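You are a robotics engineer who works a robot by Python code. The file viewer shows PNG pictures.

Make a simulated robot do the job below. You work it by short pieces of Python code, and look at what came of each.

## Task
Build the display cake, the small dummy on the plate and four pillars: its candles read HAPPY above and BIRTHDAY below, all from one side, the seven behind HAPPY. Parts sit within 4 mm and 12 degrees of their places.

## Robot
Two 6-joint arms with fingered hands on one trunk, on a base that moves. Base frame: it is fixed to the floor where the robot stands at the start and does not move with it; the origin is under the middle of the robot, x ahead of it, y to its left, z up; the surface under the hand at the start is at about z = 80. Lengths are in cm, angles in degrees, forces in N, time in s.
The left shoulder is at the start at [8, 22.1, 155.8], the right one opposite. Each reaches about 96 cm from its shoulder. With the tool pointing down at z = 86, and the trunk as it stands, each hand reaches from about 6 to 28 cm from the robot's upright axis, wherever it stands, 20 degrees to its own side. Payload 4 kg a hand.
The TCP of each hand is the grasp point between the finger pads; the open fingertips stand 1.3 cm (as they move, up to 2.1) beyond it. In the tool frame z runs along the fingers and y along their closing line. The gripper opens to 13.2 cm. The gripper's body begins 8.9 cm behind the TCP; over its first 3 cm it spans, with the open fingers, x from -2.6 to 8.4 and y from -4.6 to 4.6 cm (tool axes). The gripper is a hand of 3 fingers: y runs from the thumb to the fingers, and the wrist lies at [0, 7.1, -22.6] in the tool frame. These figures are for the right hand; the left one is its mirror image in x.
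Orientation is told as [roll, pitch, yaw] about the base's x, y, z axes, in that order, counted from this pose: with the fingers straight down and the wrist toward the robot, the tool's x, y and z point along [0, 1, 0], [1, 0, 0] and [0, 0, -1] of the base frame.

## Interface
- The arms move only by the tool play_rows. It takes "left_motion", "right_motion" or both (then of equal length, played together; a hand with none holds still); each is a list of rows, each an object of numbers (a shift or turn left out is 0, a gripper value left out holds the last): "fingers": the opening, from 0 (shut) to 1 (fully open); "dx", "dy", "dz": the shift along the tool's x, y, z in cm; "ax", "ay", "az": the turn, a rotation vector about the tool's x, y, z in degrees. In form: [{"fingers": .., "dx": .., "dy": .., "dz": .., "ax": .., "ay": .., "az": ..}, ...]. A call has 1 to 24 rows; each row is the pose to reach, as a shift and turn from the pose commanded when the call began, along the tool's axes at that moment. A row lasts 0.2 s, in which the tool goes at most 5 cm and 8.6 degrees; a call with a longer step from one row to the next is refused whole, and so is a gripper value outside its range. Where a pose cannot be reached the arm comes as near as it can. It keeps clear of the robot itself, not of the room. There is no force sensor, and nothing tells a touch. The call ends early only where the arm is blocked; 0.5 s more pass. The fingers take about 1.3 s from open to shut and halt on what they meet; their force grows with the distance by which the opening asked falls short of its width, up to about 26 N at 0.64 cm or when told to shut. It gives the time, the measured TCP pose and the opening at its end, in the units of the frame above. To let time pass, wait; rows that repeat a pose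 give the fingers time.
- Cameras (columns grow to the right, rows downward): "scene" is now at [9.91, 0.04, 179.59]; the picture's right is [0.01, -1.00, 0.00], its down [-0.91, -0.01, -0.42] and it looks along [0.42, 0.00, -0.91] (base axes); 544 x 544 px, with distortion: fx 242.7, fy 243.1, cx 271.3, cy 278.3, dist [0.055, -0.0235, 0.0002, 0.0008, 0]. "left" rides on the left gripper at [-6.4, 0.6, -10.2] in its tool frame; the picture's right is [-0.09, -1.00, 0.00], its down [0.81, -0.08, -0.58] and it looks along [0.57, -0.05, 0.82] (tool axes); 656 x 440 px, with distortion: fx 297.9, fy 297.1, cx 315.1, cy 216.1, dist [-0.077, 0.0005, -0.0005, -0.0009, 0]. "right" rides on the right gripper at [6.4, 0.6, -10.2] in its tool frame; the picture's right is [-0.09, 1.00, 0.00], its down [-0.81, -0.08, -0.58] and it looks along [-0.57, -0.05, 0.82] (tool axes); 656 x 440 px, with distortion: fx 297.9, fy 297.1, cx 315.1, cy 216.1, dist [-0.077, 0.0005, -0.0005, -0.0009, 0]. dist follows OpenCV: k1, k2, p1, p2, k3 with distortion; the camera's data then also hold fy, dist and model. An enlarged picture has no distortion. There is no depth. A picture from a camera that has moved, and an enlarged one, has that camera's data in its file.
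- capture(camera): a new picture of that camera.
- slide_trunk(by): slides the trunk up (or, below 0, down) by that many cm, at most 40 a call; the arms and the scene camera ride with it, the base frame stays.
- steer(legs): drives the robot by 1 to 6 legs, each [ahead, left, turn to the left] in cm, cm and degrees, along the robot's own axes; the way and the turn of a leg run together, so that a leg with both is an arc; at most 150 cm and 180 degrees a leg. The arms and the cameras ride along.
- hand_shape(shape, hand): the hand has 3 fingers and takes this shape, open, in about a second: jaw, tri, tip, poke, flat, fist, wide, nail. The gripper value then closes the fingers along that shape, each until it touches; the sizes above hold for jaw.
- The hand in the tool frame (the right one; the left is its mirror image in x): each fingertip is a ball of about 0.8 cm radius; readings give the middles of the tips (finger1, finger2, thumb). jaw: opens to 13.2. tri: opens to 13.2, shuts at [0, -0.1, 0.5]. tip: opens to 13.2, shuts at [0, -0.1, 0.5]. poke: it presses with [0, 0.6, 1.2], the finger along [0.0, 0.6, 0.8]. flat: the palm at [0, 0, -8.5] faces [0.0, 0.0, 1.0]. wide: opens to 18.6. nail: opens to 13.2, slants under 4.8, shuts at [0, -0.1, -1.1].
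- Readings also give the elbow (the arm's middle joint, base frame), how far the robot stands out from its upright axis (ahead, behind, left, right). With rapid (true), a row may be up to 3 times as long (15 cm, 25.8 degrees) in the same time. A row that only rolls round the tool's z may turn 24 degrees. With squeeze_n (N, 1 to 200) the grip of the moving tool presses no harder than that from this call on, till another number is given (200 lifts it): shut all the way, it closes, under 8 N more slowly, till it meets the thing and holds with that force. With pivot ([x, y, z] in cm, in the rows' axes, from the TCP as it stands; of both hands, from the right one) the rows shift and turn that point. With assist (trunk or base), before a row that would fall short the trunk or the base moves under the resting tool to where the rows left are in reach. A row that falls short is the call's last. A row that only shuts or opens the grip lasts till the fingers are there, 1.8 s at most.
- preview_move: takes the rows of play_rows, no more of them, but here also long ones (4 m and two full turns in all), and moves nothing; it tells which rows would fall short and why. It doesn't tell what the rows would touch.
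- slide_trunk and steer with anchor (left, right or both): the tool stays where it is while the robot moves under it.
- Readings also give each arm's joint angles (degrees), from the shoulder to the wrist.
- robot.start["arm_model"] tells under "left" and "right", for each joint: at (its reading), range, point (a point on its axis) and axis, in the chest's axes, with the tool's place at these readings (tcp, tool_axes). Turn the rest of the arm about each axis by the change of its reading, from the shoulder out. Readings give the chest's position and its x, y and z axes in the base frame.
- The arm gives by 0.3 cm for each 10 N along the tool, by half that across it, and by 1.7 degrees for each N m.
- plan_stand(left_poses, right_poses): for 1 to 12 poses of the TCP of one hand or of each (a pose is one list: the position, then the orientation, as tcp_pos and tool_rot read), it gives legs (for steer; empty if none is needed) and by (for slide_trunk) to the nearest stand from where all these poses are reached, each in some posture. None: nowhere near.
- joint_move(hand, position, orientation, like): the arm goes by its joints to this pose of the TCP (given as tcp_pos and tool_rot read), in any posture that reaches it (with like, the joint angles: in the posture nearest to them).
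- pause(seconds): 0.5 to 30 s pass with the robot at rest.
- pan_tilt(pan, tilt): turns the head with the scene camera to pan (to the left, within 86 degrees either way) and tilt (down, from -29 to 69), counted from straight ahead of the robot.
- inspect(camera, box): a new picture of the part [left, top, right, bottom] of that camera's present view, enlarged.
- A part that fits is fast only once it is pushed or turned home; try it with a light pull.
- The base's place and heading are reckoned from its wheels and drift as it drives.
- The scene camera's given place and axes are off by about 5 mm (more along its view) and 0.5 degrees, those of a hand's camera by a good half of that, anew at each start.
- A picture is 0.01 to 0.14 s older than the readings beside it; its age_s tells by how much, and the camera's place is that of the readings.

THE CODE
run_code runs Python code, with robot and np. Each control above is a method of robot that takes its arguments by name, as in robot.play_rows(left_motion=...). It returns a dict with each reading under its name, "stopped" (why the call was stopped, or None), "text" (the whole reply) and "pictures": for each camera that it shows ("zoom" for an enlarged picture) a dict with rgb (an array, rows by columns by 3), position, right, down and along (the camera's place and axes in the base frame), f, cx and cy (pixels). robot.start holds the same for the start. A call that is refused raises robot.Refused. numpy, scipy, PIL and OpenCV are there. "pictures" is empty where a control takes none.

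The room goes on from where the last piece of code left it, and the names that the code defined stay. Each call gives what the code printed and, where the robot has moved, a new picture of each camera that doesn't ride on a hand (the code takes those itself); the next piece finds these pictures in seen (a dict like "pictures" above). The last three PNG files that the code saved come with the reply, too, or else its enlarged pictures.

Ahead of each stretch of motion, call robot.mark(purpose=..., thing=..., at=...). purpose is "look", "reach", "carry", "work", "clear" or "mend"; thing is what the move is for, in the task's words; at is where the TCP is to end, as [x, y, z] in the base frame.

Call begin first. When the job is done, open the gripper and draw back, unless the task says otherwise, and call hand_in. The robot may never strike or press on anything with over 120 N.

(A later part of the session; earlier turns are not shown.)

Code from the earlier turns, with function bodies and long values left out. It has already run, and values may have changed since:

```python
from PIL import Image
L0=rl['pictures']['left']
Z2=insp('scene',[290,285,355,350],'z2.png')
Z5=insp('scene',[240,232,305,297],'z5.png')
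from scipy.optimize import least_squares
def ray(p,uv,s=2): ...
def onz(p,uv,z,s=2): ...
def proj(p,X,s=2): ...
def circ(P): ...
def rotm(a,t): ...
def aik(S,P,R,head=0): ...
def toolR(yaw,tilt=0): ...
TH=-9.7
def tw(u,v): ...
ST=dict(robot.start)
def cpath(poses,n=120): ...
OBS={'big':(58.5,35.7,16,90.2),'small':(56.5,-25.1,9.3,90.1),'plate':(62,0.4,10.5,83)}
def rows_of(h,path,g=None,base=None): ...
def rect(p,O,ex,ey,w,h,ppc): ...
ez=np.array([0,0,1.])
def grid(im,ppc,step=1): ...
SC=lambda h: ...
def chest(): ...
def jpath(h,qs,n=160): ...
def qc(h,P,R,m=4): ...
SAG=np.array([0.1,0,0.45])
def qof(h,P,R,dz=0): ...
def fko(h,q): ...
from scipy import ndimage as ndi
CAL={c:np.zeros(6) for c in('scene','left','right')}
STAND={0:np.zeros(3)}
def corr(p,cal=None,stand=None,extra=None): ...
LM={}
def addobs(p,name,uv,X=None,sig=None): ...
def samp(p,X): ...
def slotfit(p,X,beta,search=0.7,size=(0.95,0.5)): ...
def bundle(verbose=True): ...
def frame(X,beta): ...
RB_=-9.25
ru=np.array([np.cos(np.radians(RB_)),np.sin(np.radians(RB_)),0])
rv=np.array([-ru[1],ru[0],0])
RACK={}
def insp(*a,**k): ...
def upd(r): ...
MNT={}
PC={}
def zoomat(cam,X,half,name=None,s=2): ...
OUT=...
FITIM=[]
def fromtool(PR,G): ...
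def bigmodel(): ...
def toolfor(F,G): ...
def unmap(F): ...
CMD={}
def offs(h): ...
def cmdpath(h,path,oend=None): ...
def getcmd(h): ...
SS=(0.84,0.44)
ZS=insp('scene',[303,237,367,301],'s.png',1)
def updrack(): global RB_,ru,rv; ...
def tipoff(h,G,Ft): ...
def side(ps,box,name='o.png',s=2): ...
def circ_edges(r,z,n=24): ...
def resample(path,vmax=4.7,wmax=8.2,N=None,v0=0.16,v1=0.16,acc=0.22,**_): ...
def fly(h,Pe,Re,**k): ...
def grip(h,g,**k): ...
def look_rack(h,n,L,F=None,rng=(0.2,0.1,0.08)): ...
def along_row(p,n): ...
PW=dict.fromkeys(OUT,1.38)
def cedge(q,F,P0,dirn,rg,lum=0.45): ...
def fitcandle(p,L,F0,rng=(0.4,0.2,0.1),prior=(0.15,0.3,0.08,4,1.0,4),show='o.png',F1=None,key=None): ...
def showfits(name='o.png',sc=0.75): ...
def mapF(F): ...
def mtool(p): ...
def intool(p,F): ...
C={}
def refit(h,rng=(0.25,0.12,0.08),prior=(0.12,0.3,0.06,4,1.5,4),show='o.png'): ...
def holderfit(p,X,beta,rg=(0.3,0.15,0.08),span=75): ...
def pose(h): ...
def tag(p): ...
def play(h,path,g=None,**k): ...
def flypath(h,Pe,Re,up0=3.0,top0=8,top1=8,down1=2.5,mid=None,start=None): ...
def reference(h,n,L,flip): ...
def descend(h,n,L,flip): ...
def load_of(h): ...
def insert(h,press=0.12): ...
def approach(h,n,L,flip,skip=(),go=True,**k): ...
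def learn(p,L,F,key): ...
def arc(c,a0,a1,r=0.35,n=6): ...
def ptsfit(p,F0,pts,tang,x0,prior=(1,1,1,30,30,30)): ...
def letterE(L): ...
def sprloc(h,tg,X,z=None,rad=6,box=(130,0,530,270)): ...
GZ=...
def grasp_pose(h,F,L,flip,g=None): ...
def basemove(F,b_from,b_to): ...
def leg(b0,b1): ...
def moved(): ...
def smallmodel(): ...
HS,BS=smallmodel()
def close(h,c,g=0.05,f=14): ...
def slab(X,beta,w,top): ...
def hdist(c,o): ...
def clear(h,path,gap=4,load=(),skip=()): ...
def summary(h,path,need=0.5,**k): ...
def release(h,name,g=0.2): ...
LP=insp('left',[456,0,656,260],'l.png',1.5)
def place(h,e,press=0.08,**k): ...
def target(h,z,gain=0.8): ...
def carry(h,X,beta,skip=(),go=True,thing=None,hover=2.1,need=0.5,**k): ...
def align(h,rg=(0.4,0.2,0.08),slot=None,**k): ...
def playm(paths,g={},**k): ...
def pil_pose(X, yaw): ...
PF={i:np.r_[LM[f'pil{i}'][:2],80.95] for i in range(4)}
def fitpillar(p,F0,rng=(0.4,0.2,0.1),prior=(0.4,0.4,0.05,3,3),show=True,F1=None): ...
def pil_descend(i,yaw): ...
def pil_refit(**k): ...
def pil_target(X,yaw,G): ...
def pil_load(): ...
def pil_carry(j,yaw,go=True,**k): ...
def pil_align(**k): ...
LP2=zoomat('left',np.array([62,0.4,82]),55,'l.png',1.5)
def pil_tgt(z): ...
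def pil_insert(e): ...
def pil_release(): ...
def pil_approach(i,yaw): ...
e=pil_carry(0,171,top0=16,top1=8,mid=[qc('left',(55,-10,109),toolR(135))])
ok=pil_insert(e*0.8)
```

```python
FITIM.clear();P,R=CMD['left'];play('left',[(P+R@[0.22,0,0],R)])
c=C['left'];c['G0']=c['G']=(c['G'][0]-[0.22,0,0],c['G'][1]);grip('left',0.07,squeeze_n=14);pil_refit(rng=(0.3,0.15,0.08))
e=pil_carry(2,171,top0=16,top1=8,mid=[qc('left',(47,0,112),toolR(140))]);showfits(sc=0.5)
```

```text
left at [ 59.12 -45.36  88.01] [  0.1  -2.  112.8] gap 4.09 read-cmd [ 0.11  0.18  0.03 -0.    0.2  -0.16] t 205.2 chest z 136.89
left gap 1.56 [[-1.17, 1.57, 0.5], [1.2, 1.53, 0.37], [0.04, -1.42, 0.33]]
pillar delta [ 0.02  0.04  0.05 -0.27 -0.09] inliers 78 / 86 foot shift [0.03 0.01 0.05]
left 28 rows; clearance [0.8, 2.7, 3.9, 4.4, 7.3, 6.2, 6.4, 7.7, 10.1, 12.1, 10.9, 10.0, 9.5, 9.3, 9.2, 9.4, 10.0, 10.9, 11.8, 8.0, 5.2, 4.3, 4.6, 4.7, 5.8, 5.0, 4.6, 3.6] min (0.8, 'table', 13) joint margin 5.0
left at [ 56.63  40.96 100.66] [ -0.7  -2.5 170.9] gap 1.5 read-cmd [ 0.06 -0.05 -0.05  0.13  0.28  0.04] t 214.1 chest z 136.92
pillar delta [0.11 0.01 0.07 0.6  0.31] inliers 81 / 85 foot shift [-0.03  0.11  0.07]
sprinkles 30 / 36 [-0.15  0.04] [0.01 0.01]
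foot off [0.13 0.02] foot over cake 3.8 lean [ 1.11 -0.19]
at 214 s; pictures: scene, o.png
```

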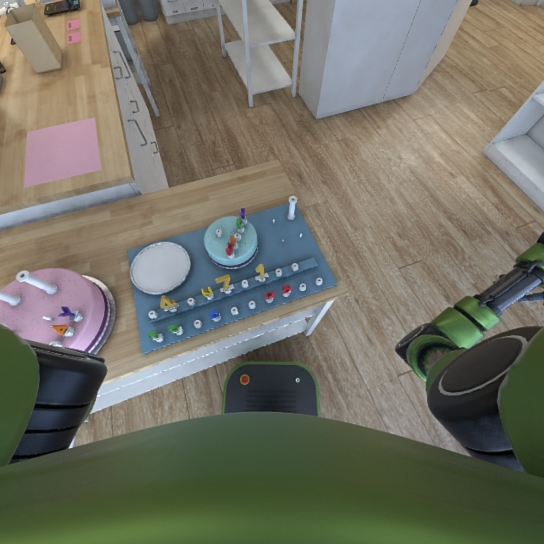

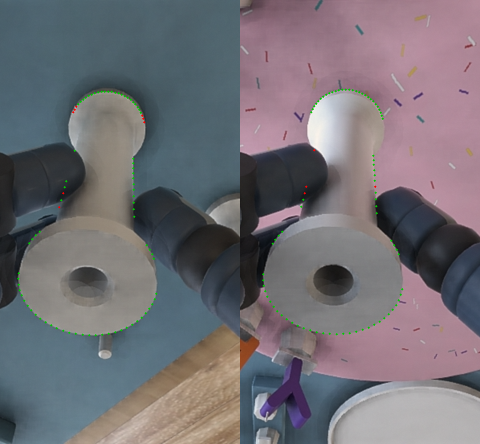

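```python
ok=pil_insert(e);print(ok);FITIM[:]=FITIM[-1:]
def pil_approach(i,yaw,**k):
    h='left';Pg,Rg=unmap(pil_pose(PF[i],yaw));pa=resample(flypath(h,Pg+[0,0,6.5],Rg,**{**dict(up0=5,top0=4,top1=6,down1=1,mid=[qc(h,(52,-4,104),toolR(140))]),**k}));summary(h,pa,gap=4.2,skip=(f"peg{C[h]['j']}",))
    robot.mark(purpose='reach',thing='pillar',at=Pg.round(1).tolist());play(h,pa,0.32);c=pil_descend(i,yaw)
    if abs(c[0])>0.2 or abs(c[1]-0.3)>0.25:
        d=0.85*np.array([c[0],c[1]-.3,0]);P,R=CMD[h];play(h,[(P+R@d,R)]);C[h]['G0']=C[h]['G']=(C[h]['G'][0]-d,C[h]['G'][1])
    grip(h,0.07,squeeze_n=14);pil_refit(rng=(0.3,0.15,0.08))
if ok:
    pil_release();pil_approach(3,108,top0=7,mid=[qc('left',(48,-2,107),toolR(140))]);FITIM[:]=FITIM[:1]
    e=pil_carry(1,171,top0=16,top1=9,mid=[qc('left',(53,-10,111),toolR(135))])
showfits(sc=0.5)
```

```text
left at [56.36 41.   98.83] [ -0.6  -1.2 171. ] gap 1.5 read-cmd [ 0.07  0.03 -0.06 -0.02  0.03  0.16] t 215.4 chest z 136.92
pillar delta [0.11 0.01 0.07 0.61 0.34] inliers 83 / 85 foot shift [-0.03  0.11  0.07]
sprinkles 28 / 37 [-0.1   0.03] [0.01 0.01]
foot off [-0.04  0.05] foot over cake 1.96 lean [-0.12  0.1 ]
left at [56.41 40.92 96.81] [ -0.7  -1.3 170.9] gap 1.53 read-cmd [ 0.06 -0.01  0.01 -0.11 -0.13  0.17] t 216.8 chest z 136.92
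pillar delta [ 0.06  0.02  0.08 -0.01  0.48] inliers 77 / 85 foot shift [-0.01  0.01  0.08]
sprinkles 24 / 35 [-0.08  0.08] [0. 0.]
foot off [ 0.01 -0.17] foot over cake -0.05 lean [-0.54  0.5 ]
True
left gap 4.33 [[-1.22, 2.84, 0.63], [1.18, 2.88, 0.47], [0.01, -3.02, 0.46]]
left 27 rows; clearance [2.7, 4.2, 4.9, 5.7, 5.7, 5.9, 6.7, 8.2, 10.7, 10.1, 9.4, 8.9, 8.8, 8.8, 8.9, 9.3, 10.1, 11.3, 9.9, 7.7, 7.0, 7.8, 9.3, 7.0, 5.3, 3.6, 2.5] min (2.5, 'pil3', 0) joint margin 6.0
left at [ 58.04 -52.7   94.46] [ -0.1  -2.1 108. ] gap 4.22 read-cmd [ 0.11 -0.06 -0.05  0.18 -0.06  0.15] t 226.2 chest z 136.97
pillar delta [-0.1  -0.11  0.02 -0.17  0.47] inliers 78 / 88 foot shift [-0.15 -0.13  0.02]
left 5 rows; clearance [11.2, 9.6, 7.7, 6.4, 5.6] min (5.6, 'table', 2) joint margin 14.0
left at [ 57.86 -52.73  87.97] [ -0.   -2.1 108. ] gap 4.22 read-cmd [ 0.17  0.06 -0.04  0.16  0.05  0.14] t 227.8 chest z 136.97
pillar delta [-0.02  0.02 -0.04 -0.12  0.28] inliers 86 / 91 foot shift [-0.05  0.01 -0.04]
grip point in tool [0.   0.27 0.45]
left gap 1.53 [[-1.22, 1.54, 0.56], [1.22, 1.26, 0.51], [0.04, -1.45, 0.28]]
pillar delta [ 0.03 -0.01  0.09 -0.95  0.06] inliers 81 / 86 foot shift [ 0.02 -0.12  0.09]
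left 28 rows; clearance [0.9, 2.8, 5.6, 9.4, 13.5, 13.0, 10.9, 9.4, 9.0, 9.7, 11.6, 12.5, 11.2, 10.3, 9.8, 9.5, 9.3, 9.5, 10.0, 10.8, 10.7, 6.9, 4.3, 3.6, 5.3, 4.8, 4.6, 3.6] min (0.9, 'table', 13) joint margin 5.0
left at [ 54.88  31.16 100.53] [ -1.3  -3.  170.9] gap 1.46 read-cmd [-0.    0.07 -0.13  0.18 -0.13 -0.04] t 237.5 chest z 136.85
pillar delta [ 0.16 -0.04  0.12 -0.02  0.06] inliers 80 / 86 foot shift [0.11 0.12 0.11]
sprinkles 18 / 30 [-0.15 -0.01] [0. 0.]
foot off [0.15 0.21] foot over cake 3.76 lean [ 0.76 -0.53]
at 237 s; pictures: scene, o.png
```

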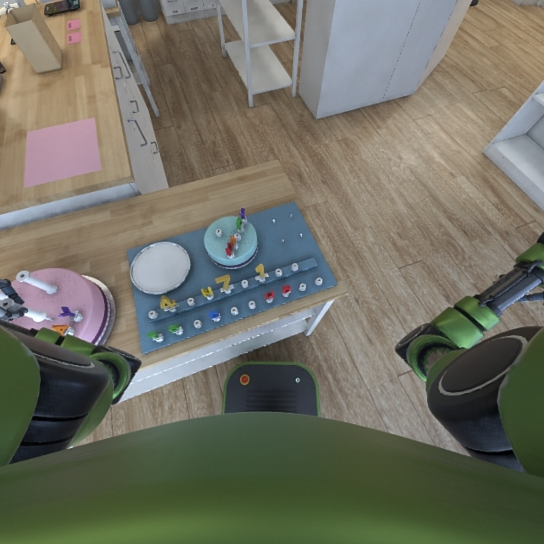

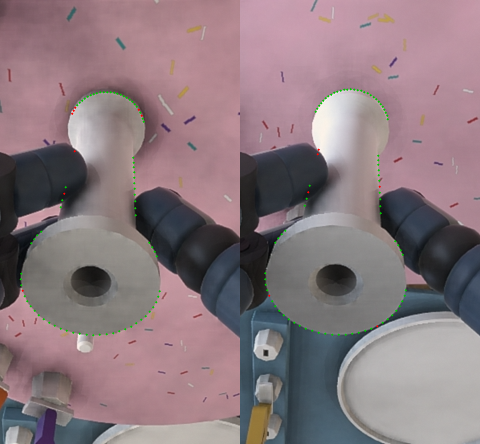

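```python
ok=pil_insert(e);print(ok);FITIM[:]=FITIM[-1:];showfits(sc=0.5)
```

```text
left at [ 54.63  31.04 100.38] [ -0.8  -2.3 170.9] gap 1.46 read-cmd [-0.01  0.13  0.01  0.09  0.13 -0.03] t 238.2 chest z 136.85
pillar delta [ 0.17 -0.04  0.12 -0.03  0.08] inliers 80 / 86 foot shift [0.11 0.12 0.12]
sprinkles 19 / 33 [-0.01 -0.02] [0.01 0.01]
foot off [-0.16  0.04] foot over cake 3.61 lean [0.14 0.08]
left at [54.82 30.89 98.8 ] [ -0.9  -2.2 170.9] gap 1.46 read-cmd [ 0.06 -0.06  0.05  0.04  0.27 -0.07] t 239.7 chest z 136.85
pillar delta [ 0.17 -0.03  0.12  1.43 -0.36] inliers 84 / 85 foot shift [-0.02  0.25  0.13]
sprinkles 18 / 35 [-0.12  0.01] [0.01 0.01]
foot off [ 0.02 -0.01] foot over cake 2.03 lean [ 1.17 -1.03]
left at [54.68 31.02 96.72] [ -0.1  -0.8 170.9] gap 1.46 read-cmd [ 0.09 -0.06  0.    0.15  0.02  0.01] t 240.8 chest z 136.85
pillar delta [ 0.13 -0.06  0.11  0.43  0.63] inliers 78 / 86 foot shift [0.03 0.05 0.11]
sprinkles 17 / 31 [-0.06  0.01] [0.01 0.01]
foot off [ 0.02 -0.2 ] foot over cake -0.07 lean [-0.58  1.27]
True
at 241 s; pictures: scene, o.png
```

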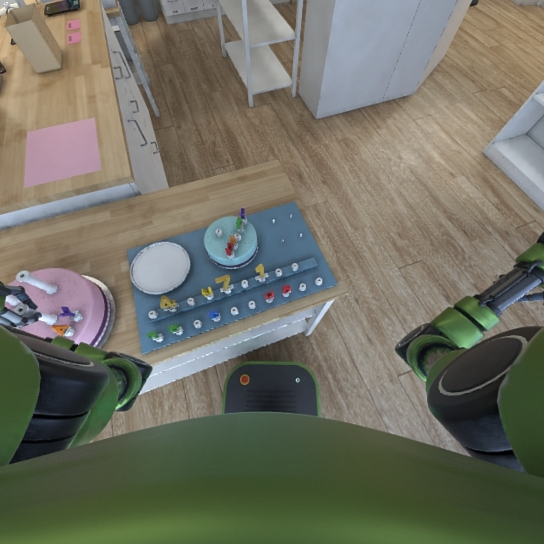

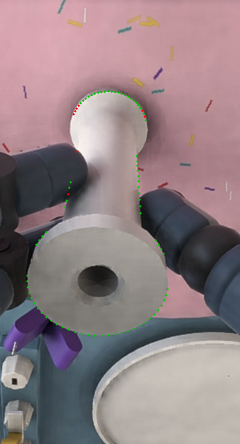

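```python
def ringpts(p,Cn,r,z,angs,rg,lum=1.0,horiz=True):
    q=corr(p);F=(np.r_[Cn[:2],0],np.eye(3));H,W=p['rgb'].shape[:2];o=[]
    for a in np.radians(angs):
        u=np.array([np.cos(a),np.sin(a),0]);uv=proj(q,F[0]+r*u+[0,0,z],1)
        if not(5<uv[0]<W-5 and 5<uv[1]<H-5): continue
        e=cedge(q,F,r*u+[0,0,z],u,rg,lum)
        if e: o.append((q,e[1]))
    return o
def ringfit(sets,x0,free=(0,1,2,3)):
    x0=np.array(x0,float);rays=[ray(q,uv,1) for q,uv in sets];O=np.array([r[0] for r in rays]);D=np.array([r[1] for r in rays])
    def f(y):
        x=x0.copy();x[list(free)]=y;Xp=O+D*((x[3]-O[:,2])/D[:,2])[:,None];return (np.hypot(Xp[:,0]-x[0],Xp[:,1]-x[1])-x[2])/0.03
    s=least_squares(f,x0[list(free)],loss='cauchy');x=x0.copy();x[list(free)]=s.x;return x,int((abs(s.fun)<2).sum()),len(O)
man=[(Z5,2,[(140,545),(522,218),(904,555),(250,316),(800,322)]),(LP2,1.5,[(112,295),(185,428),(350,510),(520,536),(700,503),(816,360)]),(LP,1.5,[(350,552),(515,587),(700,561),(900,476)])]
x,k,m=ringfit([(corr(p),(np.array(u)+.5)/s-.5) for p,s,us in man for u in us],(62,0.4,10.4,82.5));print('outer top',x,k,m)
for it in range(2):
    S=ringpts(Z5,x,x[2],x[3],range(-80,81,4),0.2)+ringpts(LP2,x,x[2],x[3],range(-165,-15,4),0.25)+ringpts(LP,x,x[2],x[3],range(-150,-40,4),0.2);x,k,m=ringfit(S,x);print(x,k,m)
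PL=x.copy();q=corr(LP2)
def zat(q,uv,s,Cn,r,far):
    o,d=ray(q,uv,s);a=d[:2]@d[:2];b=2*d[:2]@(o[:2]-Cn[:2]);c=(o[:2]-Cn[:2])@(o[:2]-Cn[:2])-r*r;t=(-b+(1 if far else -1)*np.sqrt(b*b-4*a*c))/(2*a);return (o+t*d)[2]
print('outer bottom z',zat(q,(420,88),1.5,x,x[2],False),'outer top z',zat(q,(420,117),1.5,x,x[2],False))
ri=np.linalg.norm(onz(q,(124,295),x[3],1.5)[:2]-x[:2]);print('inner r',ri,np.linalg.norm(onz(q,(420,125),x[3],1.5)[:2]-x[:2]),'floor z',zat(q,(520,511),1.5,x,ri,True))
# small dummy
q=corr(ZS);print('dummy centre from holders',HS[2]+frame(HS[2],BS)[1]@[0,2.8,0]);print('top edge',circ([onz(q,u,87.3,1) for u in[(76,225),(110,135),(180,77),(260,61),(350,80),(478,240),(465,310)]]))
print('beads',circ([onz(q,u,81.4,1) for u in[(61,262),(68,320),(110,400),(190,452),(265,463),(340,450),(410,405)]]))
```

```text
outer top [61.14  0.34 10.21 82.79] 8 15
[61.11  0.38 10.22 82.81] 102 107
[61.1   0.38 10.22 82.81] 103 107
outer bottom z 81.95926488574689 outer top z 82.88842124668352
inner r 9.812016258623078 9.820662814115654 floor z 82.22730424650845
dummy centre from holders [ 56.85 -25.79  89.57]
top edge (array([ 56.79, -25.67]), np.float64(9.39312950187414), array([ 0.17, -0.2 , -0.04,  0.04,  0.06,  0.06, -0.1 ]))
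beads (array([ 56.58, -25.65]), np.float64(9.45292910720844), array([ 0.  , -0.1 ,  0.12,  0.09, -0.11, -0.11,  0.11]))
at 241 s; pictures: none, as the robot has not moved
```

```python
pil_release();OBS['plate']=(*PL[:2],10.25,82.85)
Pl,Rl_=np.array([13,-47,87.]),toolR(135)@rotm([0,1,0],np.radians(-24))
print(Rl_[:,2],qof('right',Pl,Rl_));t,M=MNT['right'];Rc=Rl_@M;cam=dict(PC['left'][2] is None or L0);cam.update(position=Pl+Rl_@t,right=Rc[:,0],down=Rc[:,1],along=Rc[:,2]);print(cam['position'],proj(cam,np.array([[54,-7,81.5],[56,5,81.5],[66,-5,81.5]]),1))
prA=jpath('right',[qof('right',*CMD['right']),qof('right',(6,-66,93),toolR(90)),qof('right',Pl,Rl_)])
qW=qof('left',(44,-3,103),toolR(180));print(qW)
P,R=CMD['left'];plA=flypath('left',(44,-3,103),toolR(180),up0=5,top0=5,top1=0,down1=0,mid=[np.array([55,12,112,35,-112,70.]),np.array([30,8,112,-35,-112,-70.])])
la=resample(plA);print(len(la));n1=len(la)//2
ra=resample(prA,N=n1);summary('right',ra,gap=4);summary('left',la,gap=4.2,skip=('peg1',));print(np.array([p[0] for p in la[::4]]).round(0).tolist())
print(robot.preview_move(left_motion=rows_of('left',la[:n1],None,CMD['left']),right_motion=rows_of('right',ra,None,CMD['right']))['text'][:300])
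```

```text
left gap 4.33 [[-1.23, 2.88, 0.51], [1.23, 2.78, 0.48], [0.08, -2.85, 0.37]]
[ 0.29  0.29 -0.91] [ -33.33  -29.86  135.47  -31.57  -73.21 -169.75]
[  5.49 -53.63  93.67] [[333.11 326.58]
 [363.14 332.22]
 [305.81 335.52]]
[   6.67   -3.26  150.56  -15.65 -109.87 -166.72]
48
right 24 rows; clearance [29.8, 25.0, 20.3, 18.1, 16.9, 16.9, 17.7, 17.8, 18.1, 18.5, 18.8, 19.0, 18.9, 18.6, 18.2, 17.8, 17.4, 17.0, 16.5, 16.1, 15.4, 14.4, 13.6, 13.3] min (13.3, 'table', 2) joint margin 2.0
left 48 rows; clearance [2.8, 4.0, 5.0, 4.7, 4.0, 3.2, 2.4, 1.7, 1.1, 0.9, 0.9, 0.4, -0.8, -0.8, -0.8, -0.8, -0.1, 1.4, 3.0, 4.0, 4.2, 4.7, 5.3, 5.7, 6.0, 6.5, 7.0, 7.6, 8.3, 9.1, 10.0, 10.4, 10.4, 10.4, 10.6, 11.0, 10.6, 9.5, 8.6, 8.0, 7.8, 7.8, 8.1, 8.7, 9.2, 9.7, 10.1, 10.3] min (-0.8, 'peg0', 0) joint margin 3.0
Traceback (most recent call last):
  File "code101", line 9, in <module>
    ra=resample(prA,N=n1);summary('right',ra,gap=4);summary('left',la,gap=4.2,skip=('peg1',));print(np.array([p[0] for p in la[::4]]).round(0).tolist())
                                                    ~~~~~~~^^^^^^^^^^^^^^^^^^^^^^^^^^^^^^^^^^
  File "code66", line 30, in summary
    assert min(cl)>=need and min(m for i,b,m in c)>=1,'too tight'
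           ^^^^^^^^^^^^^^^^^^^^^^^^^^^^^^^^^^^^^^^^^^
AssertionError: too tight
at 242 s; pictures: scene
```

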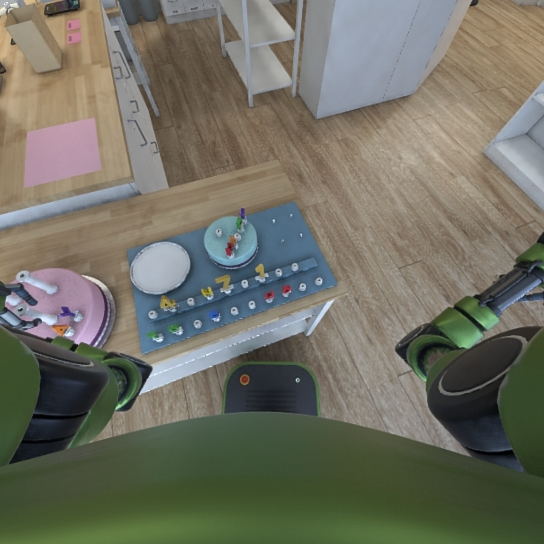

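```python
r=upd(robot.slide_trunk(by=10.5));moved();print(r['stopped'],ST['chest position'],pose('left')[0])
Pl,Rl_=np.array([17,-31,87.]),toolR(122)@rotm([0,1,0],np.radians(-24))
print(qof('right',Pl,Rl_));Rc=Rl_@M;cam=dict(L0);cam.update(position=Pl+Rl_@t,right=Rc[:,0],down=Rc[:,1],along=Rc[:,2]);print(cam['position'],proj(cam,np.array([[58,-7,81.5],[55,5,81.5],[66,-5,81.5]]),1))
prA=jpath('right',[qof('right',*CMD['right']),qof('right',(12,-62,98),toolR(80)),qof('right',Pl,Rl_)])
plA=flypath('left',(46,-6,104),toolR(180),up0=0,top0=1,top1=0,down1=0,mid=[np.array([55,14,114,35,-112,70.]),np.array([30,10,114,-35,-112,-70.])])
la=resample(plA);n1=len(la)//2;ra=resample(prA,N=n1);print(np.array([p[0] for p in la[::4]]).round(0).tolist())
summary('right',ra,gap=4);summary('left',la,gap=4.2)
print(robot.preview_move(left_motion=rows_of('left',la[:n1],None,CMD['left']),right_motion=rows_of('right',ra,None,CMD['right']))['text'][:300])
```

```text
None [-2.04, -8.76, 147.31] [ 54.67  31.02 107.21]
[ 37.96 -39.81 122.57  35.24 -50.89  90.91]
[  8.19 -35.77  93.67] [[327.94 317.21]
 [388.   317.45]
 [317.69 325.75]]
[[55.0, 31.0, 108.0], [57.0, 31.0, 108.0], [60.0, 30.0, 108.0], [64.0, 27.0, 109.0], [68.0, 24.0, 109.0], [69.0, 19.0, 109.0], [69.0, 13.0, 108.0], [66.0, 7.0, 107.0], [62.0, 1.0, 105.0], [56.0, -3.0, 104.0], [51.0, -5.0, 103.0], [47.0, -6.0, 104.0]]
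right 23 rows; clearance [37.0, 35.8, 34.1, 32.0, 29.5, 26.9, 24.4, 22.1, 19.9, 17.9, 16.2, 14.6, 13.2, 12.0, 11.1, 10.4, 9.5, 8.5, 9.1, 9.0, 9.4, 9.9, 10.4] min (8.5, 'D', 1) joint margin 17.0
left 47 rows; clearance [6.5, 6.5, 6.5, 6.5, 6.5, 6.6, 6.7, 6.6, 6.5, 6.4, 6.5, 6.6, 6.9, 7.2, 7.7, 8.2, 8.8, 9.4, 10.1, 10.8, 11.6, 12.4, 13.3, 13.8, 14.4, 14.9, 15.6, 16.3, 17.1, 17.6, 18.1, 18.6, 18.6, 18.4, 17.5, 16.2, 15.0, 14.0, 13.1, 12.4, 12.0, 11.7, 11.6, 11.6, 11.7, 11.8, 11.8] min (6.4, 'peg0', 2) joint margin 4.0
every row is in reach
left fingertips at the last pose, as now bent (base frame): [[71.7, 14.4, 111.0], [71.6, 16.8, 111.2], [68.1, 15.9, 106.4]]
right fingertips at the last pose, as now bent (base frame): [[14.8, -29.2, 86.1], [16.7, -28.0, 87.1], [18.7, -33.4, 86.7]]
at 244 s; pictures: scene
```

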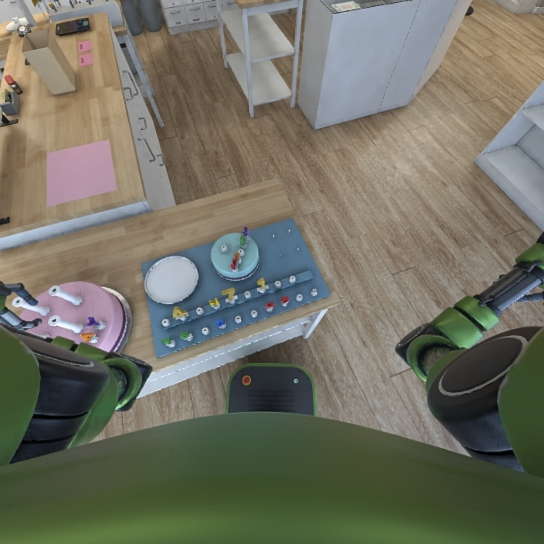

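```python
robot.mark(purpose='look',thing='plate',at=Pl.tolist())
playm({'left':la[:n1],'right':ra},{'left':list(np.linspace(0.32,0.2,n1)),'right':0.3})
RP=zoomat('right',np.array([58,-1,82]),36,'r.png')
```

```text
left at [ 69.61  15.76 108.92] [  8.3 -53.7  -4.5] gap 2.73 read-cmd [ 0.05 -0.01 -0.14 -0.06  0.16  0.11] t 249.7 chest z 147.45
right at [ 17.03 -30.95  86.95] [-23.9  -0.  122. ] gap 3.94 read-cmd [ 0.06  0.1  -0.1  -0.06  0.19 -0.02] t 249.7 chest z 147.45
at 250 s; pictures: scene, r.png
```

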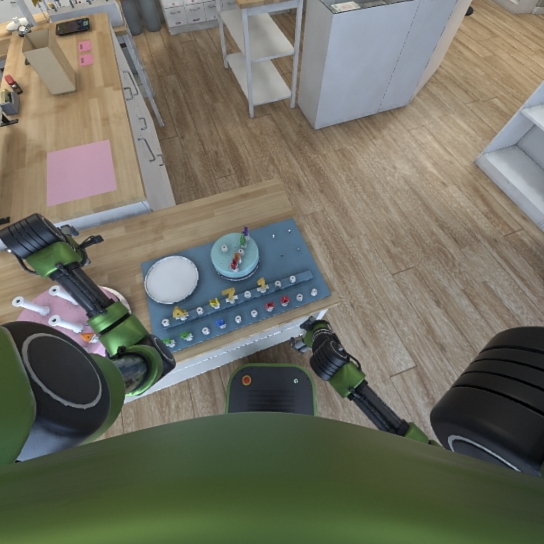

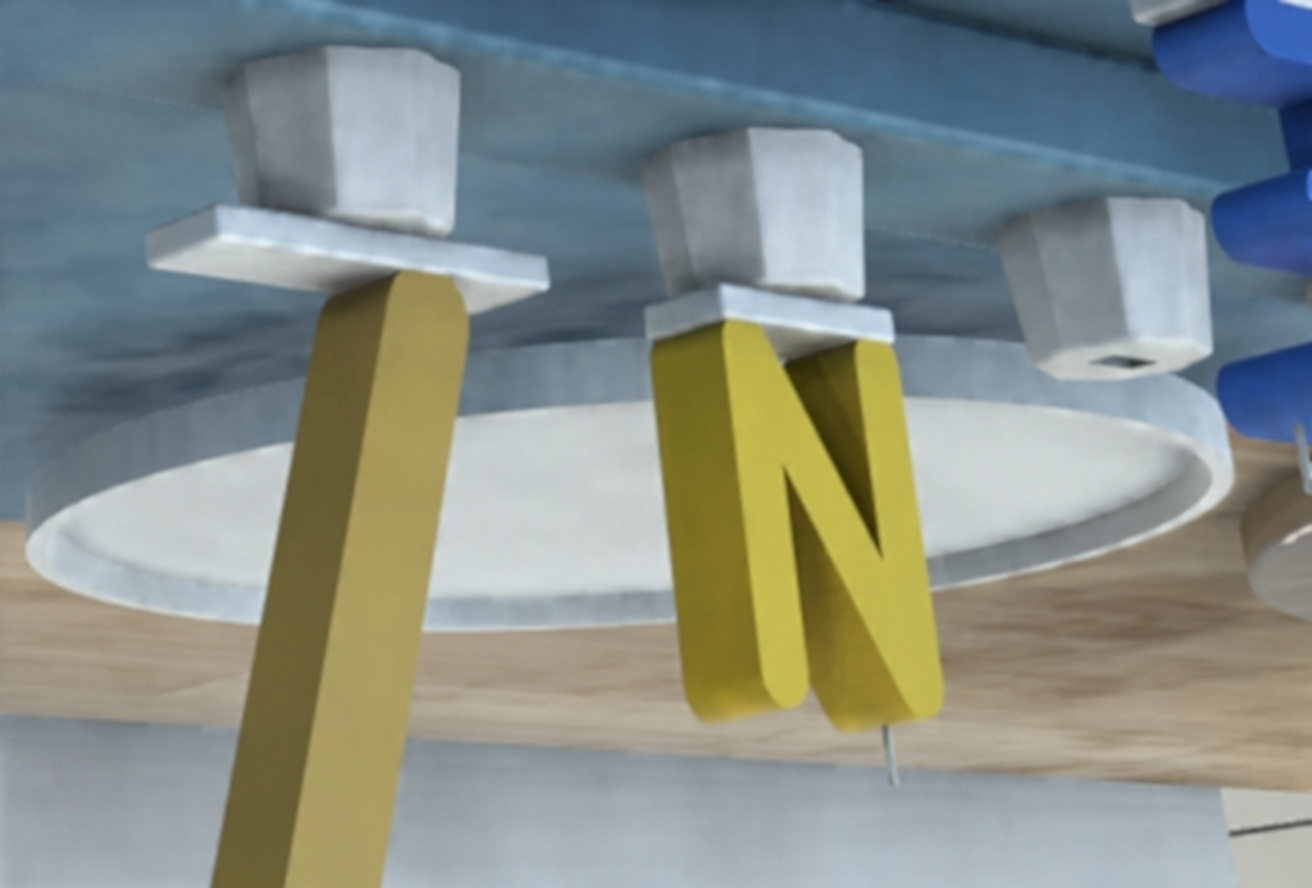

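```python
def under(p,name='o.png'):
    q=corr(p);d=(np.r_[PL[:2],0]-q['position'])*[1,1,0];d/=np.linalg.norm(d);im=rect(q,np.r_[PL[:2],81.5]-7*d,np.cross(d,ez),ez,22,5,60).astype(float)
    lo,hi=np.percentile(im,[1,92]);im=np.clip((im-lo)/(hi-lo),0,1)**0.8*255;print('facing azimuth',np.degrees(np.arctan2(-d[1],-d[0]))%360,q['position']);return grid(im.astype(np.uint8),60,5)
U1=under(RP);Image.fromarray(U1).save('o.png')
```

```text
facing azimuth 214.2053700699697 [  8.64 -35.28  93.58]
at 250 s; pictures: o.png
```

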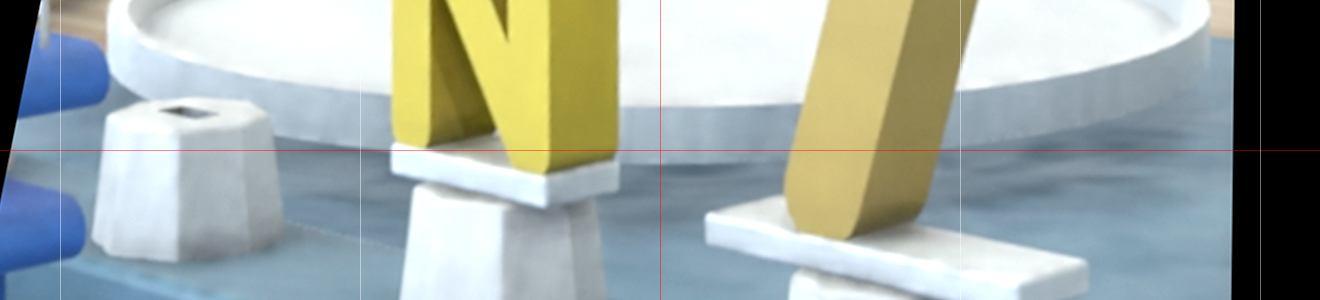

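```python
Pl,Rl_=np.array([22,-39.5,86.]),toolR(122)@rotm([0,1,0],np.radians(-30));print(qof('right',Pl,Rl_))
ra=resample(cpath([CMD['right'],(Pl,Rl_)]),N=6);summary('right',ra,gap=4)
playm({'left':la[n1:n1+6],'right':ra})
RP2=zoomat('right',np.array([58,-2,82]),38);Image.fromarray(under(RP2)).save('o.png')
```

```text
[  3.25 -31.35 115.    -0.64 -35.9  138.48]
right 6 rows; clearance [9.8, 9.0, 8.2, 7.0, 6.2, 5.7] min (5.7, 'table', 2) joint margin 34.0
left at [ 66.39   6.61 106.66] [ 27.9 -36.3 -62.1] gap 2.73 read-cmd [ 0.1   0.03 -0.11  0.1   0.06 -0.11] t 251.4 chest z 147.45
right at [ 22.02 -39.5   86.  ] [-30.   -0.1 122.1] gap 3.94 read-cmd [ 0.04  0.01 -0.01  0.06  0.08  0.24] t 251.4 chest z 147.45
facing azimuth 222.87846194852918 [ 13.1  -44.19  91.58]
at 251 s; pictures: scene, o.png
```

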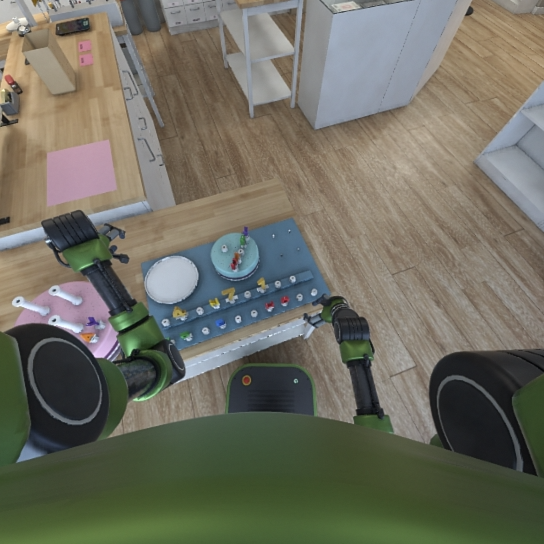

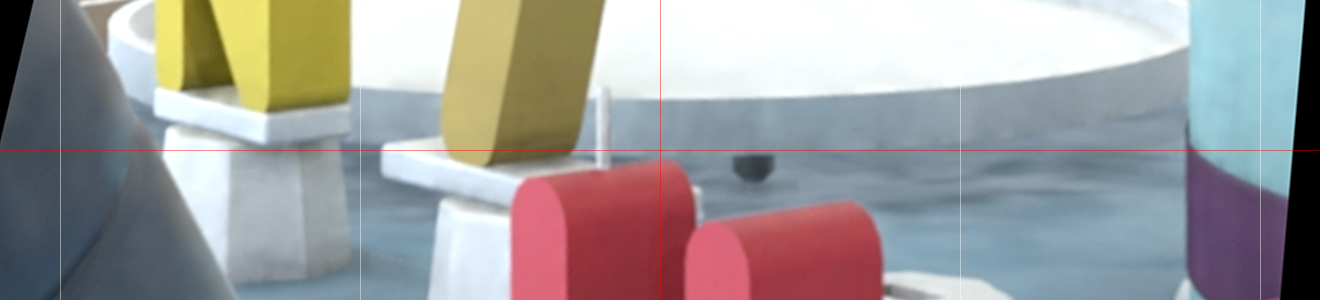

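```python
q=corr(RP2);d=(np.r_[PL[:2],0]-q['position'])*[1,1,0];D=np.linalg.norm(d);d/=D;rt=np.cross(d,ez);O=np.r_[PL[:2],0]-7*d
q['gray']=np.asarray(RP2['rgb'],float).mean(2);xs_=np.arange(0.6,2.6,.01)
pr=samp(q,O+xs_[:,None,None]*rt+np.array([81.2,81.25,81.3,81.35])[None,:,None]*ez).mean(1);g=np.gradient(ndi.gaussian_filter1d(pr,2));a_,b_=xs_[g.argmin()],xs_[g.argmax()];print('pin edges',a_,b_)
q2=dict(q);xs2=np.arange(-9.7,-8.8,.01);pr=samp(q,O+xs2[:,None,None]*rt+np.array([83.05,83.2,83.35])[None,:,None]*ez).mean(1);g=np.gradient(ndi.gaussian_filter1d(pr,2));le=xs2[g.argmax()];exp=-(D-7)*np.tan(np.arcsin(10.22/D));print('left edge',le,'expected',exp)
lat=(a_+b_)/2-(le-exp);az=np.degrees(np.arctan2(-d[1],-d[0]))%360+np.degrees(np.arcsin(lat/7.05));print('lat',lat,'pin azimuth',az)
PG=np.array([LM[f'peg{i}'][:2] for i in range(4)]);PCn=PG.mean(0);pa_=np.degrees(np.arctan2(*(PG-PCn).T[::-1]))%90;print('pegs centre',PCn,'r',np.linalg.norm(PG-PCn,axis=1),'az',pa_)
DROT=pa_.mean()-az%90;print('turn',DROT)
# seven's outline from the low view
Image.fromarray(np.hstack([grid(rect(corr(RP),RACK['S7']-0.6*ru+[0,0,3.5],-rv,ez,6,8,60),60),grid(rect(corr(Z2),RACK['S7']-0.6*ru+[0,0,3.5],-rv,ez,6,8,60),60)])).save('o.png')
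```

```text
pin edges 1.2200000000000006 1.9000000000000012
left edge -9.19000000000001 expected -9.24099980109127
lat 1.509000198908741 pin azimuth 235.2378256796327
pegs centre [60.29 35.37] r [7.08 7.02 7.08 7.03] az [35.42 35.55 35.5  35.59]
turn -19.721155890904754
at 251 s; pictures: o.png
```

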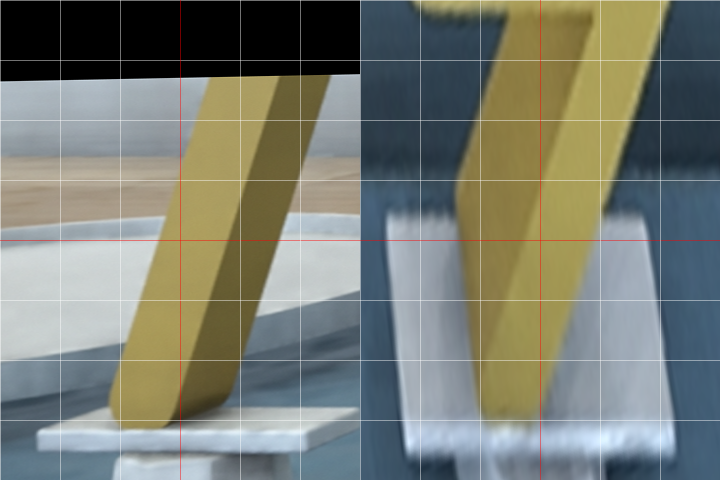

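```python
R7=zoomat('right',RACK['S7']+[0,0,4],60)
Image.fromarray(np.hstack([grid(rect(corr(R7),RACK['S7']-0.6*ru+[0,0,5],-rv,ez,6,10,55),55),grid(rect(corr(Z2),RACK['S7']-0.6*ru+[0,0,5],-rv,ez,6,10,55),55)])).save('o.png')
```

```text
at 251 s; pictures: o.png
```

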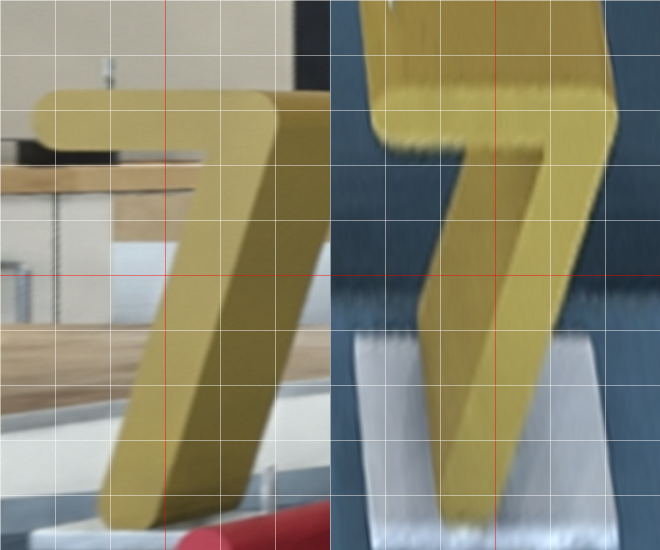

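```python
OUT['7']=arc((-0.5,0.53),165,345,r=0.53,n=6)+arc((1.68,7.45),-17,90,r=0.55,n=6)+arc((-1.68,7.45),90,270,r=0.55,n=7)+[(0.93,6.9)];PW['7']=2.24;GZ['7']=(0,7.5,0)
for n in('N4','S7','N1'): OBS[n]=slab(RACK[n],RB_,2.25,8.9)
Pg,Rg=unmap(grasp_pose('right',frame(RACK['H1'],RB_),'H',180));rest=la[n1+6:]
ra=resample(flypath('right',Pg+[0,0,4.6],Rg,up0=0,top0=5,top1=4,down1=1),N=len(rest));summary('right',ra,gap=3.2);summary('left',rest,gap=2.7);print(qof('right',Pg,Rg))
robot.mark(purpose='reach',thing='candle H',at=Pg.round(1).tolist())
playm({'left':rest,'right':ra},{'right':list(np.linspace(0.3,0.2,len(rest)))})
p=insp('right',[150,0,500,260],'r.png',1.5);q=corr(p)
for n in('B','A1','A2'):
    X,uv,sz=slotfit(p,RACK[n],RB_,0.8,SS);print(n,X-RACK[n],sz,uv)
print(holderfit(p,RACK['H1'],RB_,rg=(0.6,0.3,0.1)))
```

```text
right 18 rows; clearance [6.3, 6.6, 6.5, 6.1, 5.5, 4.5, 3.4, 2.4, 1.8, 1.9, 2.3, 2.7, 3.1, 2.5, 2.3, 1.8, 1.1, 0.7] min (0.7, 'N1', 5) joint margin 11.0
left 18 rows; clearance [17.9, 18.1, 17.6, 17.2, 16.9, 16.4, 15.0, 13.8, 12.7, 11.8, 11.1, 10.6, 10.3, 10.1, 10.1, 10.2, 10.3, 10.4] min (10.1, 'N4', 1) joint margin 8.0
[ 38.99  -7.66 102.05  12.16 -60.49 159.1 ]
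left at [ 46.06  -6.06 103.99] [  -0.     0.1 -180. ] gap 2.72 read-cmd [ 0.1  -0.12 -0.03  0.07 -0.22  0.01] t 255.4 chest z 147.45
right at [ 31.8  -27.5   89.92] [ -0.   -3.4 170.4] gap 2.59 read-cmd [ 0.09 -0.05 -0.07  0.03  0.14 -0.16] t 255.4 chest z 147.45
B [-0.16  0.02  0.  ] (np.float64(0.79), np.float64(0.4)) [626.82 752.67]
A1 [0.9  0.65 0.  ] (np.float64(0.84), np.float64(0.44)) [615.35 968.15]
A2 [-0.54  0.16  0.  ] (np.float64(0.82), np.float64(0.32)) [299.39 837.38]
(array([-0.16,  0.05,  0.  ]), 34, 34)
at 255 s; pictures: scene, r.png
```

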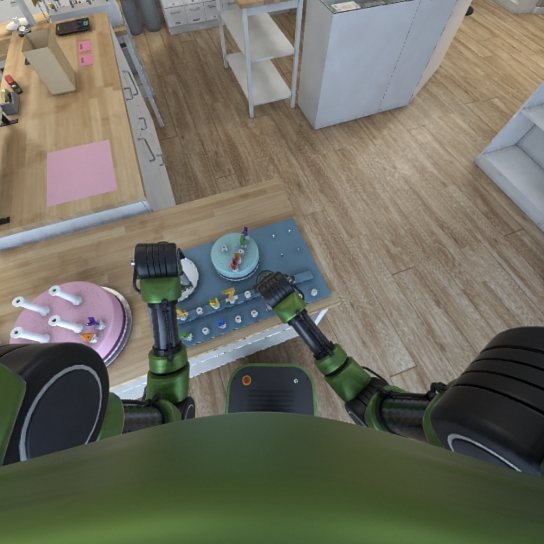

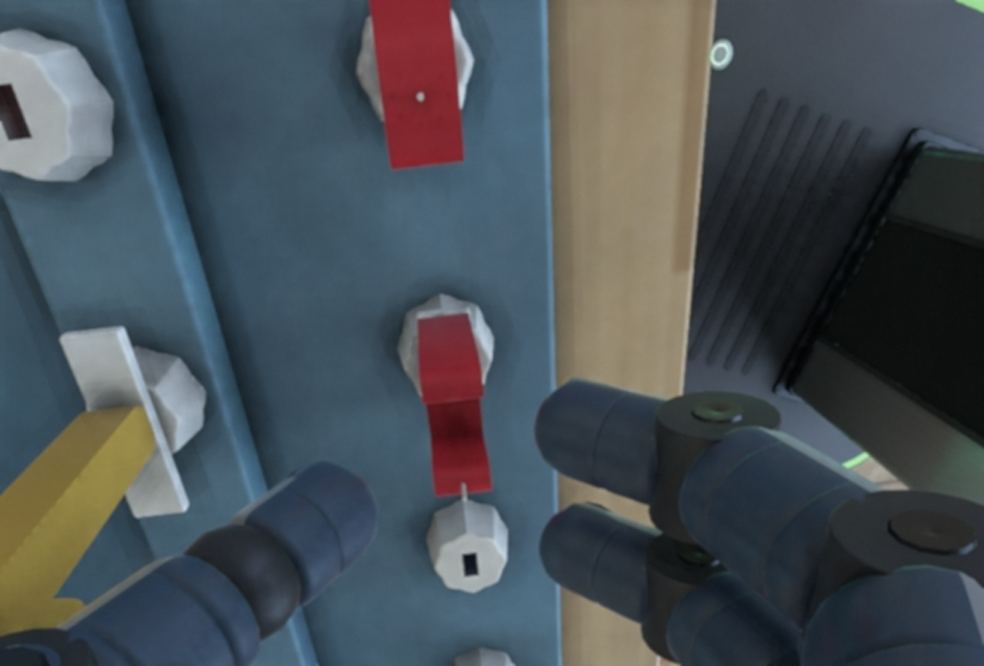

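```python
addobs(p,'rB',slotfit(p,RACK['B'],RB_,0.8,SS)[1]);addobs(p,'wH1',((463.5+.5)/1.5*2-.5,(499+.5)/1.5*2-.5),sig=0.0015)
bundle(False);print(CAL,STAND);updrack();HB,BB,CB=bigmodel();HS,BS=smallmodel()
c=descend('right','H1','H',180);close('right',c,g=0.05,f=12);showfits()
```

```text
{'scene': array([ 0.32, -0.7 ,  0.95, -0.58, -0.15, -0.21]), 'left': array([ 0.04,  0.08, -0.25,  0.21,  0.07,  0.05]), 'right': array([0.2 , 0.2 , 0.4 , 0.15, 0.03, 0.12])} {0: array([0., 0., 0.]), 1: array([0.12, 0.07, 0.13])}
rack -9.35 6.195 zf 82.65 zb 84.28 rB [ 32.74 -21.3   82.63] A2 [-0.02  0.04 -4.92] A1 [-0.01  0.02 -4.93]
centre [58.29 35.76] r 12.77 z 91.54 angles [102.53 121.96 141.41 160.9  180.38 199.84 219.35 238.81] step 19.472268046838785
small row step 3.591 beta 45.63 z [89.6  89.61 89.62 89.63 89.64 89.62] seven rel [-0.    6.79 -0.  ]
holder from above [-0.02  0.01  0.  ] 35 35
right at [ 31.61 -27.46  85.38] [ -0.   -3.4 170.4] gap 2.58 read-cmd [ 0.03 -0.07 -0.03  0.06  0.14 -0.19] t 256.8 chest z 147.45
holder [-0.08  0.01  0.  ] 34 34
fit H: delta [-0.01  0.01 -0.01  0.18  0.   -0.16] inliers 114 / 118 tang shift [-0.01  0.02 -0.01]
  end [-1.4   4.15] outward 0.01  end [1.4 0.3] outward -0.16
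fit H: delta [-0.01 -0.   -0.01 -0.   -0.    0.  ] inliers 126 / 130 tang shift [-0.01 -0.   -0.01]
grip point in tool [-0.    0.11  0.45] (aim [0, 0.08, 0.45] )
right gap 0.85 [[1.22, 1.31, 0.51], [-1.18, 1.35, 0.51], [-0.01, -1.16, 0.4]]
fit H: delta [-0.06 -0.07  0.02  0.65 -0.92  0.18] inliers 121 / 131 tang shift [ 0.   -0.03  0.02]
at 258 s; pictures: scene, o.png
```

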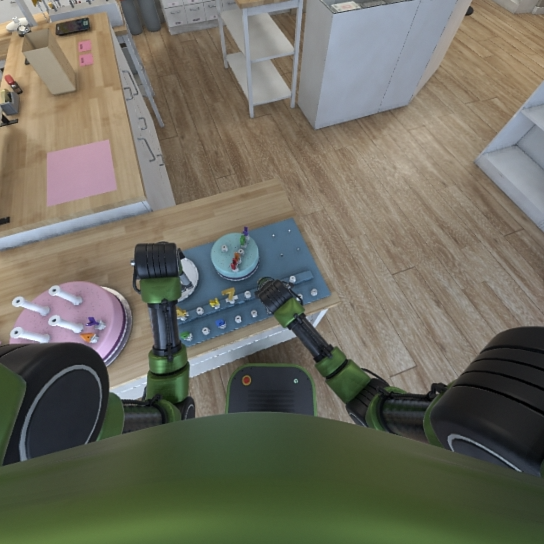

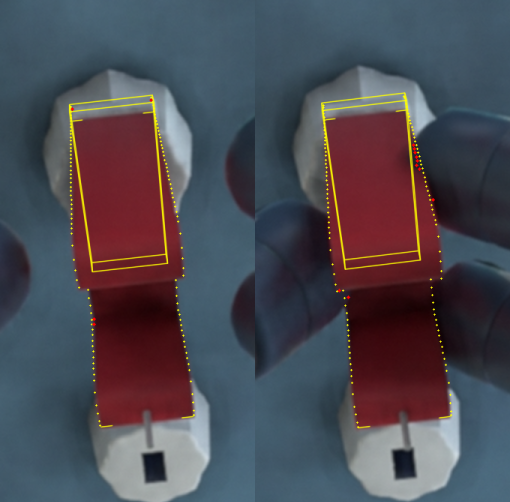

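```python
import contextlib
@contextlib.contextmanager
def at_stand(b,z):
    s={k:ST[k] for k in('chest position','chest axes')};ST['chest position']=[b[0],b[1],z];ST['chest axes']=rotm([0,0,1],np.radians(b[2])).T.tolist()
    try: yield
    finally: ST.update(s)
def elbow(h,P,R): c0,C0=chest();return (C0.T@(fko(h,qof(h,P,R))[2]-c0))[:2].round(0)
def chk(h,name,PR,gap=2.7,skip=(),load=()):
    c=clear(h,[PR],gap=gap,skip=skip,load=load)[0];print(f'{name:12s}',h[0],qof(h,*PR).round(0),'elbow',elbow(h,*PR),'clear',c[1],'margin',c[2])
def plate_tool(h,Cn,a,zc,T=6.5,tilt=10,r=11.02):
    "a: direction from the left contact to the right one; zc: height of the pressing ball"
    u=np.array([np.cos(np.radians(a)),np.sin(np.radians(a)),0]);s=1 if h=='right' else -1;R=toolR(a)@rotm([1,0,0],np.radians(s*tilt))
    rr=np.sqrt(r*r-1.2**2) if h=='right' else r;return np.r_[Cn[:2],zc]+s*rr*u-R@np.array([0,s*T/2,0.5]),R
DG=np.r_[(HS[2]+HS[5])[:2]/2,HS[2][2]-0.3]
B2=np.r_[tw(1.5,7),TH]
with at_stand(B2,147.4):
    chk('left','D place',grasp_pose('left',frame(HB[5],BB[5]),'D',180),skip=('bh5',))
    chk('right','H place',grasp_pose('right',frame(HB[4],BB[4]),'H',180),skip=('bh4',))
    chk('right','T pick',grasp_pose('right',frame(RACK['T'],RB_),'T',180),skip=('T',));chk('right','T place',grasp_pose('right',frame(HB[3],BB[3]),'T',180),skip=('bh3',))
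    for h in('left','right'):
        P,R=plate_tool(h,PL,-107,82.25);print('  inner ball z',(P+R@[0,(-3.25 if h=='right' else 3.25),.5])[2].round(2))
        chk(h,'plate pick',(P,R),gap=4.9,skip=('plate','table'));chk(h,'plate high',plate_tool(h,PL,-107,104),gap=4.9);chk(h,'plate place',plate_tool(h,PCn,-127,103),gap=4.9)
    chk('left','dummy pick',(DG,toolR(BS+180)),gap=10.5,skip=('small','sh2','sh5'));chk('left','dummy high',(DG+[0,0,20],toolR(BS+180)),gap=10.5)
```

```text
D place      l [   3.  -12.  122.  -27.  -82. -162.] elbow [ 4. 22.] clear (0.5, 'peg1', 5) margin 10.0
H place      r [ 67.  42.  47.  31. -70. 118.] elbow [18.  4.] clear (2.7, 'bh3', 2) margin 34.0
T pick       r [ 55.  -2.  99.  30. -77. 123.] elbow [  9. -20.] clear (3.0, 'P1', 0) margin 38.0
OUT OF REACH [46.33 39.9  95.91]
OUT OF REACH [46.33 39.9  95.91]
OUT OF REACH [46.33 39.9  95.91]
T place      r [ 69.  61.  12.  38. -70.  90.] elbow [20. 10.] clear (1.7, 'bh2', 1) margin -1.0
  inner ball z 83.38
plate pick   l [-15.  27.  55. -29. -87. -80.] elbow [27. 17.] clear (6.0, 'big', 5) margin 28.0
plate high   l [ -15.   29.   88.  -33. -117.  -98.] elbow [28. 17.] clear (15.6, 'peg0', 5) margin -2.0
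plate place  l [  23.   25.   94.  -18.  -95. -146.] elbow [25. 30.] clear (3.4, 'peg3', 0) margin 20.0
  inner ball z 83.38
plate pick   r [  8.  19.  62. -50. -73. -94.] elbow [ 23. -20.] clear (2.2, 'small', 3) margin 42.0
plate high   r [   8.   22.   96.  -47.  -97. -121.] elbow [ 25. -20.] clear (15.6, 'sh0', 7) margin 18.0
plate place  r [  50.   32.   78.  -11.  -61. -167.] elbow [22. -4.] clear (3.3, 'peg1', 1) margin 5.0
OUT OF REACH [ 57.25 -25.36  89.32]
OUT OF REACH [ 57.25 -25.36  89.32]
OUT OF REACH [ 57.25 -25.36  89.32]
dummy pick   l [-46.  57.  12. -39. -81. -68.] elbow [31. -2.] clear (1.2, 'sh3', 0) margin -1.0
dummy high   l [ -46.   62.   32.  -39. -101.  -84.] elbow [32. -3.] clear (13.6, 'sh3', 0) margin 14.0
at 258 s; pictures: none, as the robot has not moved
```

```python
GZ['D']=(-0.13,3.45,9)
def mg(h,PR):
    c,C_=chest();q,ok=aik(SC(h),C_.T@(PR[0]+SAG-c),C_.T@PR[1],0);return int(min(115+q[4],172-abs(q[5]),q[2]-20)) if ok else -99
up_=lambda PR,z:(PR[0]+[0,0,z],PR[1])
JJ=[('left','Dpl',grasp_pose('left',frame(HB[5],BB[5]),'D',180),6),('right','Hpl',grasp_pose('right',frame(HB[4],BB[4]),'H',180),6),('right','Tpk',grasp_pose('right',frame(RACK['T'],RB_),'T',180),5),('right','Tpl',grasp_pose('right',frame(HB[3],BB[3]),'T',180),6),
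('left','Ppk',plate_tool('left',PL,-107,82.25),5),('right','Ppk',plate_tool('right',PL,-107,82.25),5),('left','Ppl',plate_tool('left',PCn,-127,100.2),4),('right','Ppl',plate_tool('right',PCn,-127,100.2),4),('left','dum',(DG,toolR(BS+180)),8)]
print(' '*14,[j[1]+j[0][0] for j in JJ])
for u,v in((3.5,5),(3.5,7),(3.5,9),(3.5,11)):
    for z in(136,140,144):
        with at_stand(np.r_[tw(u,v),TH],z): print((u,v,z),[min(mg(h,PR),mg(h,up_(PR,dz))) for h,n,PR,dz in JJ])
with at_stand(np.r_[tw(3.5,8),TH],140): chk('left','D place',JJ[0][2],gap=2.5,skip=('bh5',));chk('right','T place',JJ[3][2],skip=('bh3',))
```

```text
['Dpll', 'Hplr', 'Tpkr', 'Tplr', 'Ppkl', 'Ppkr', 'Ppll', 'Pplr', 'duml']
(3.5, 5, 136) [-5, 22, 12, 12, 3, 24, 3, 0, 7]
(3.5, 5, 140) [-3, 26, 18, -1, 8, 29, 8, 0, -6]
(3.5, 5, 144) [0, 29, 24, -99, 14, 33, 13, 1, -99]
(3.5, 7, 136) [-3, 20, 13, 16, 2, 22, 2, 0, -2]
(3.5, 7, 140) [0, 24, 19, 18, 7, 27, 7, 1, -99]
(3.5, 7, 144) [2, 29, 24, 7, 13, 31, 12, 2, -99]
(3.5, 9, 136) [-1, 18, 13, 13, 1, 21, 1, 1, -99]
(3.5, 9, 140) [2, 22, 19, 17, 7, 25, 6, 2, -99]
(3.5, 9, 144) [5, 27, 25, 21, 12, 29, 11, 3, -99]
(3.5, 11, 136) [0, 16, 13, 11, 1, 19, 0, 2, -99]
(3.5, 11, 140) [5, 21, 20, 15, 6, 23, 5, 3, -99]
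(3.5, 11, 144) [8, 25, 26, 19, 12, 27, 10, 4, -99]
D place      l [   6.  -12.  136.  -20.  -93. -166.] elbow [ 4. 22.] clear (0.9, 'peg1', 5) margin 6.0
T place      r [ 70.  51.  44.  35. -89. 102.] elbow [18.  8.] clear (1.7, 'bh2', 1) margin 26.0
at 258 s; pictures: none, as the robot has not moved
```

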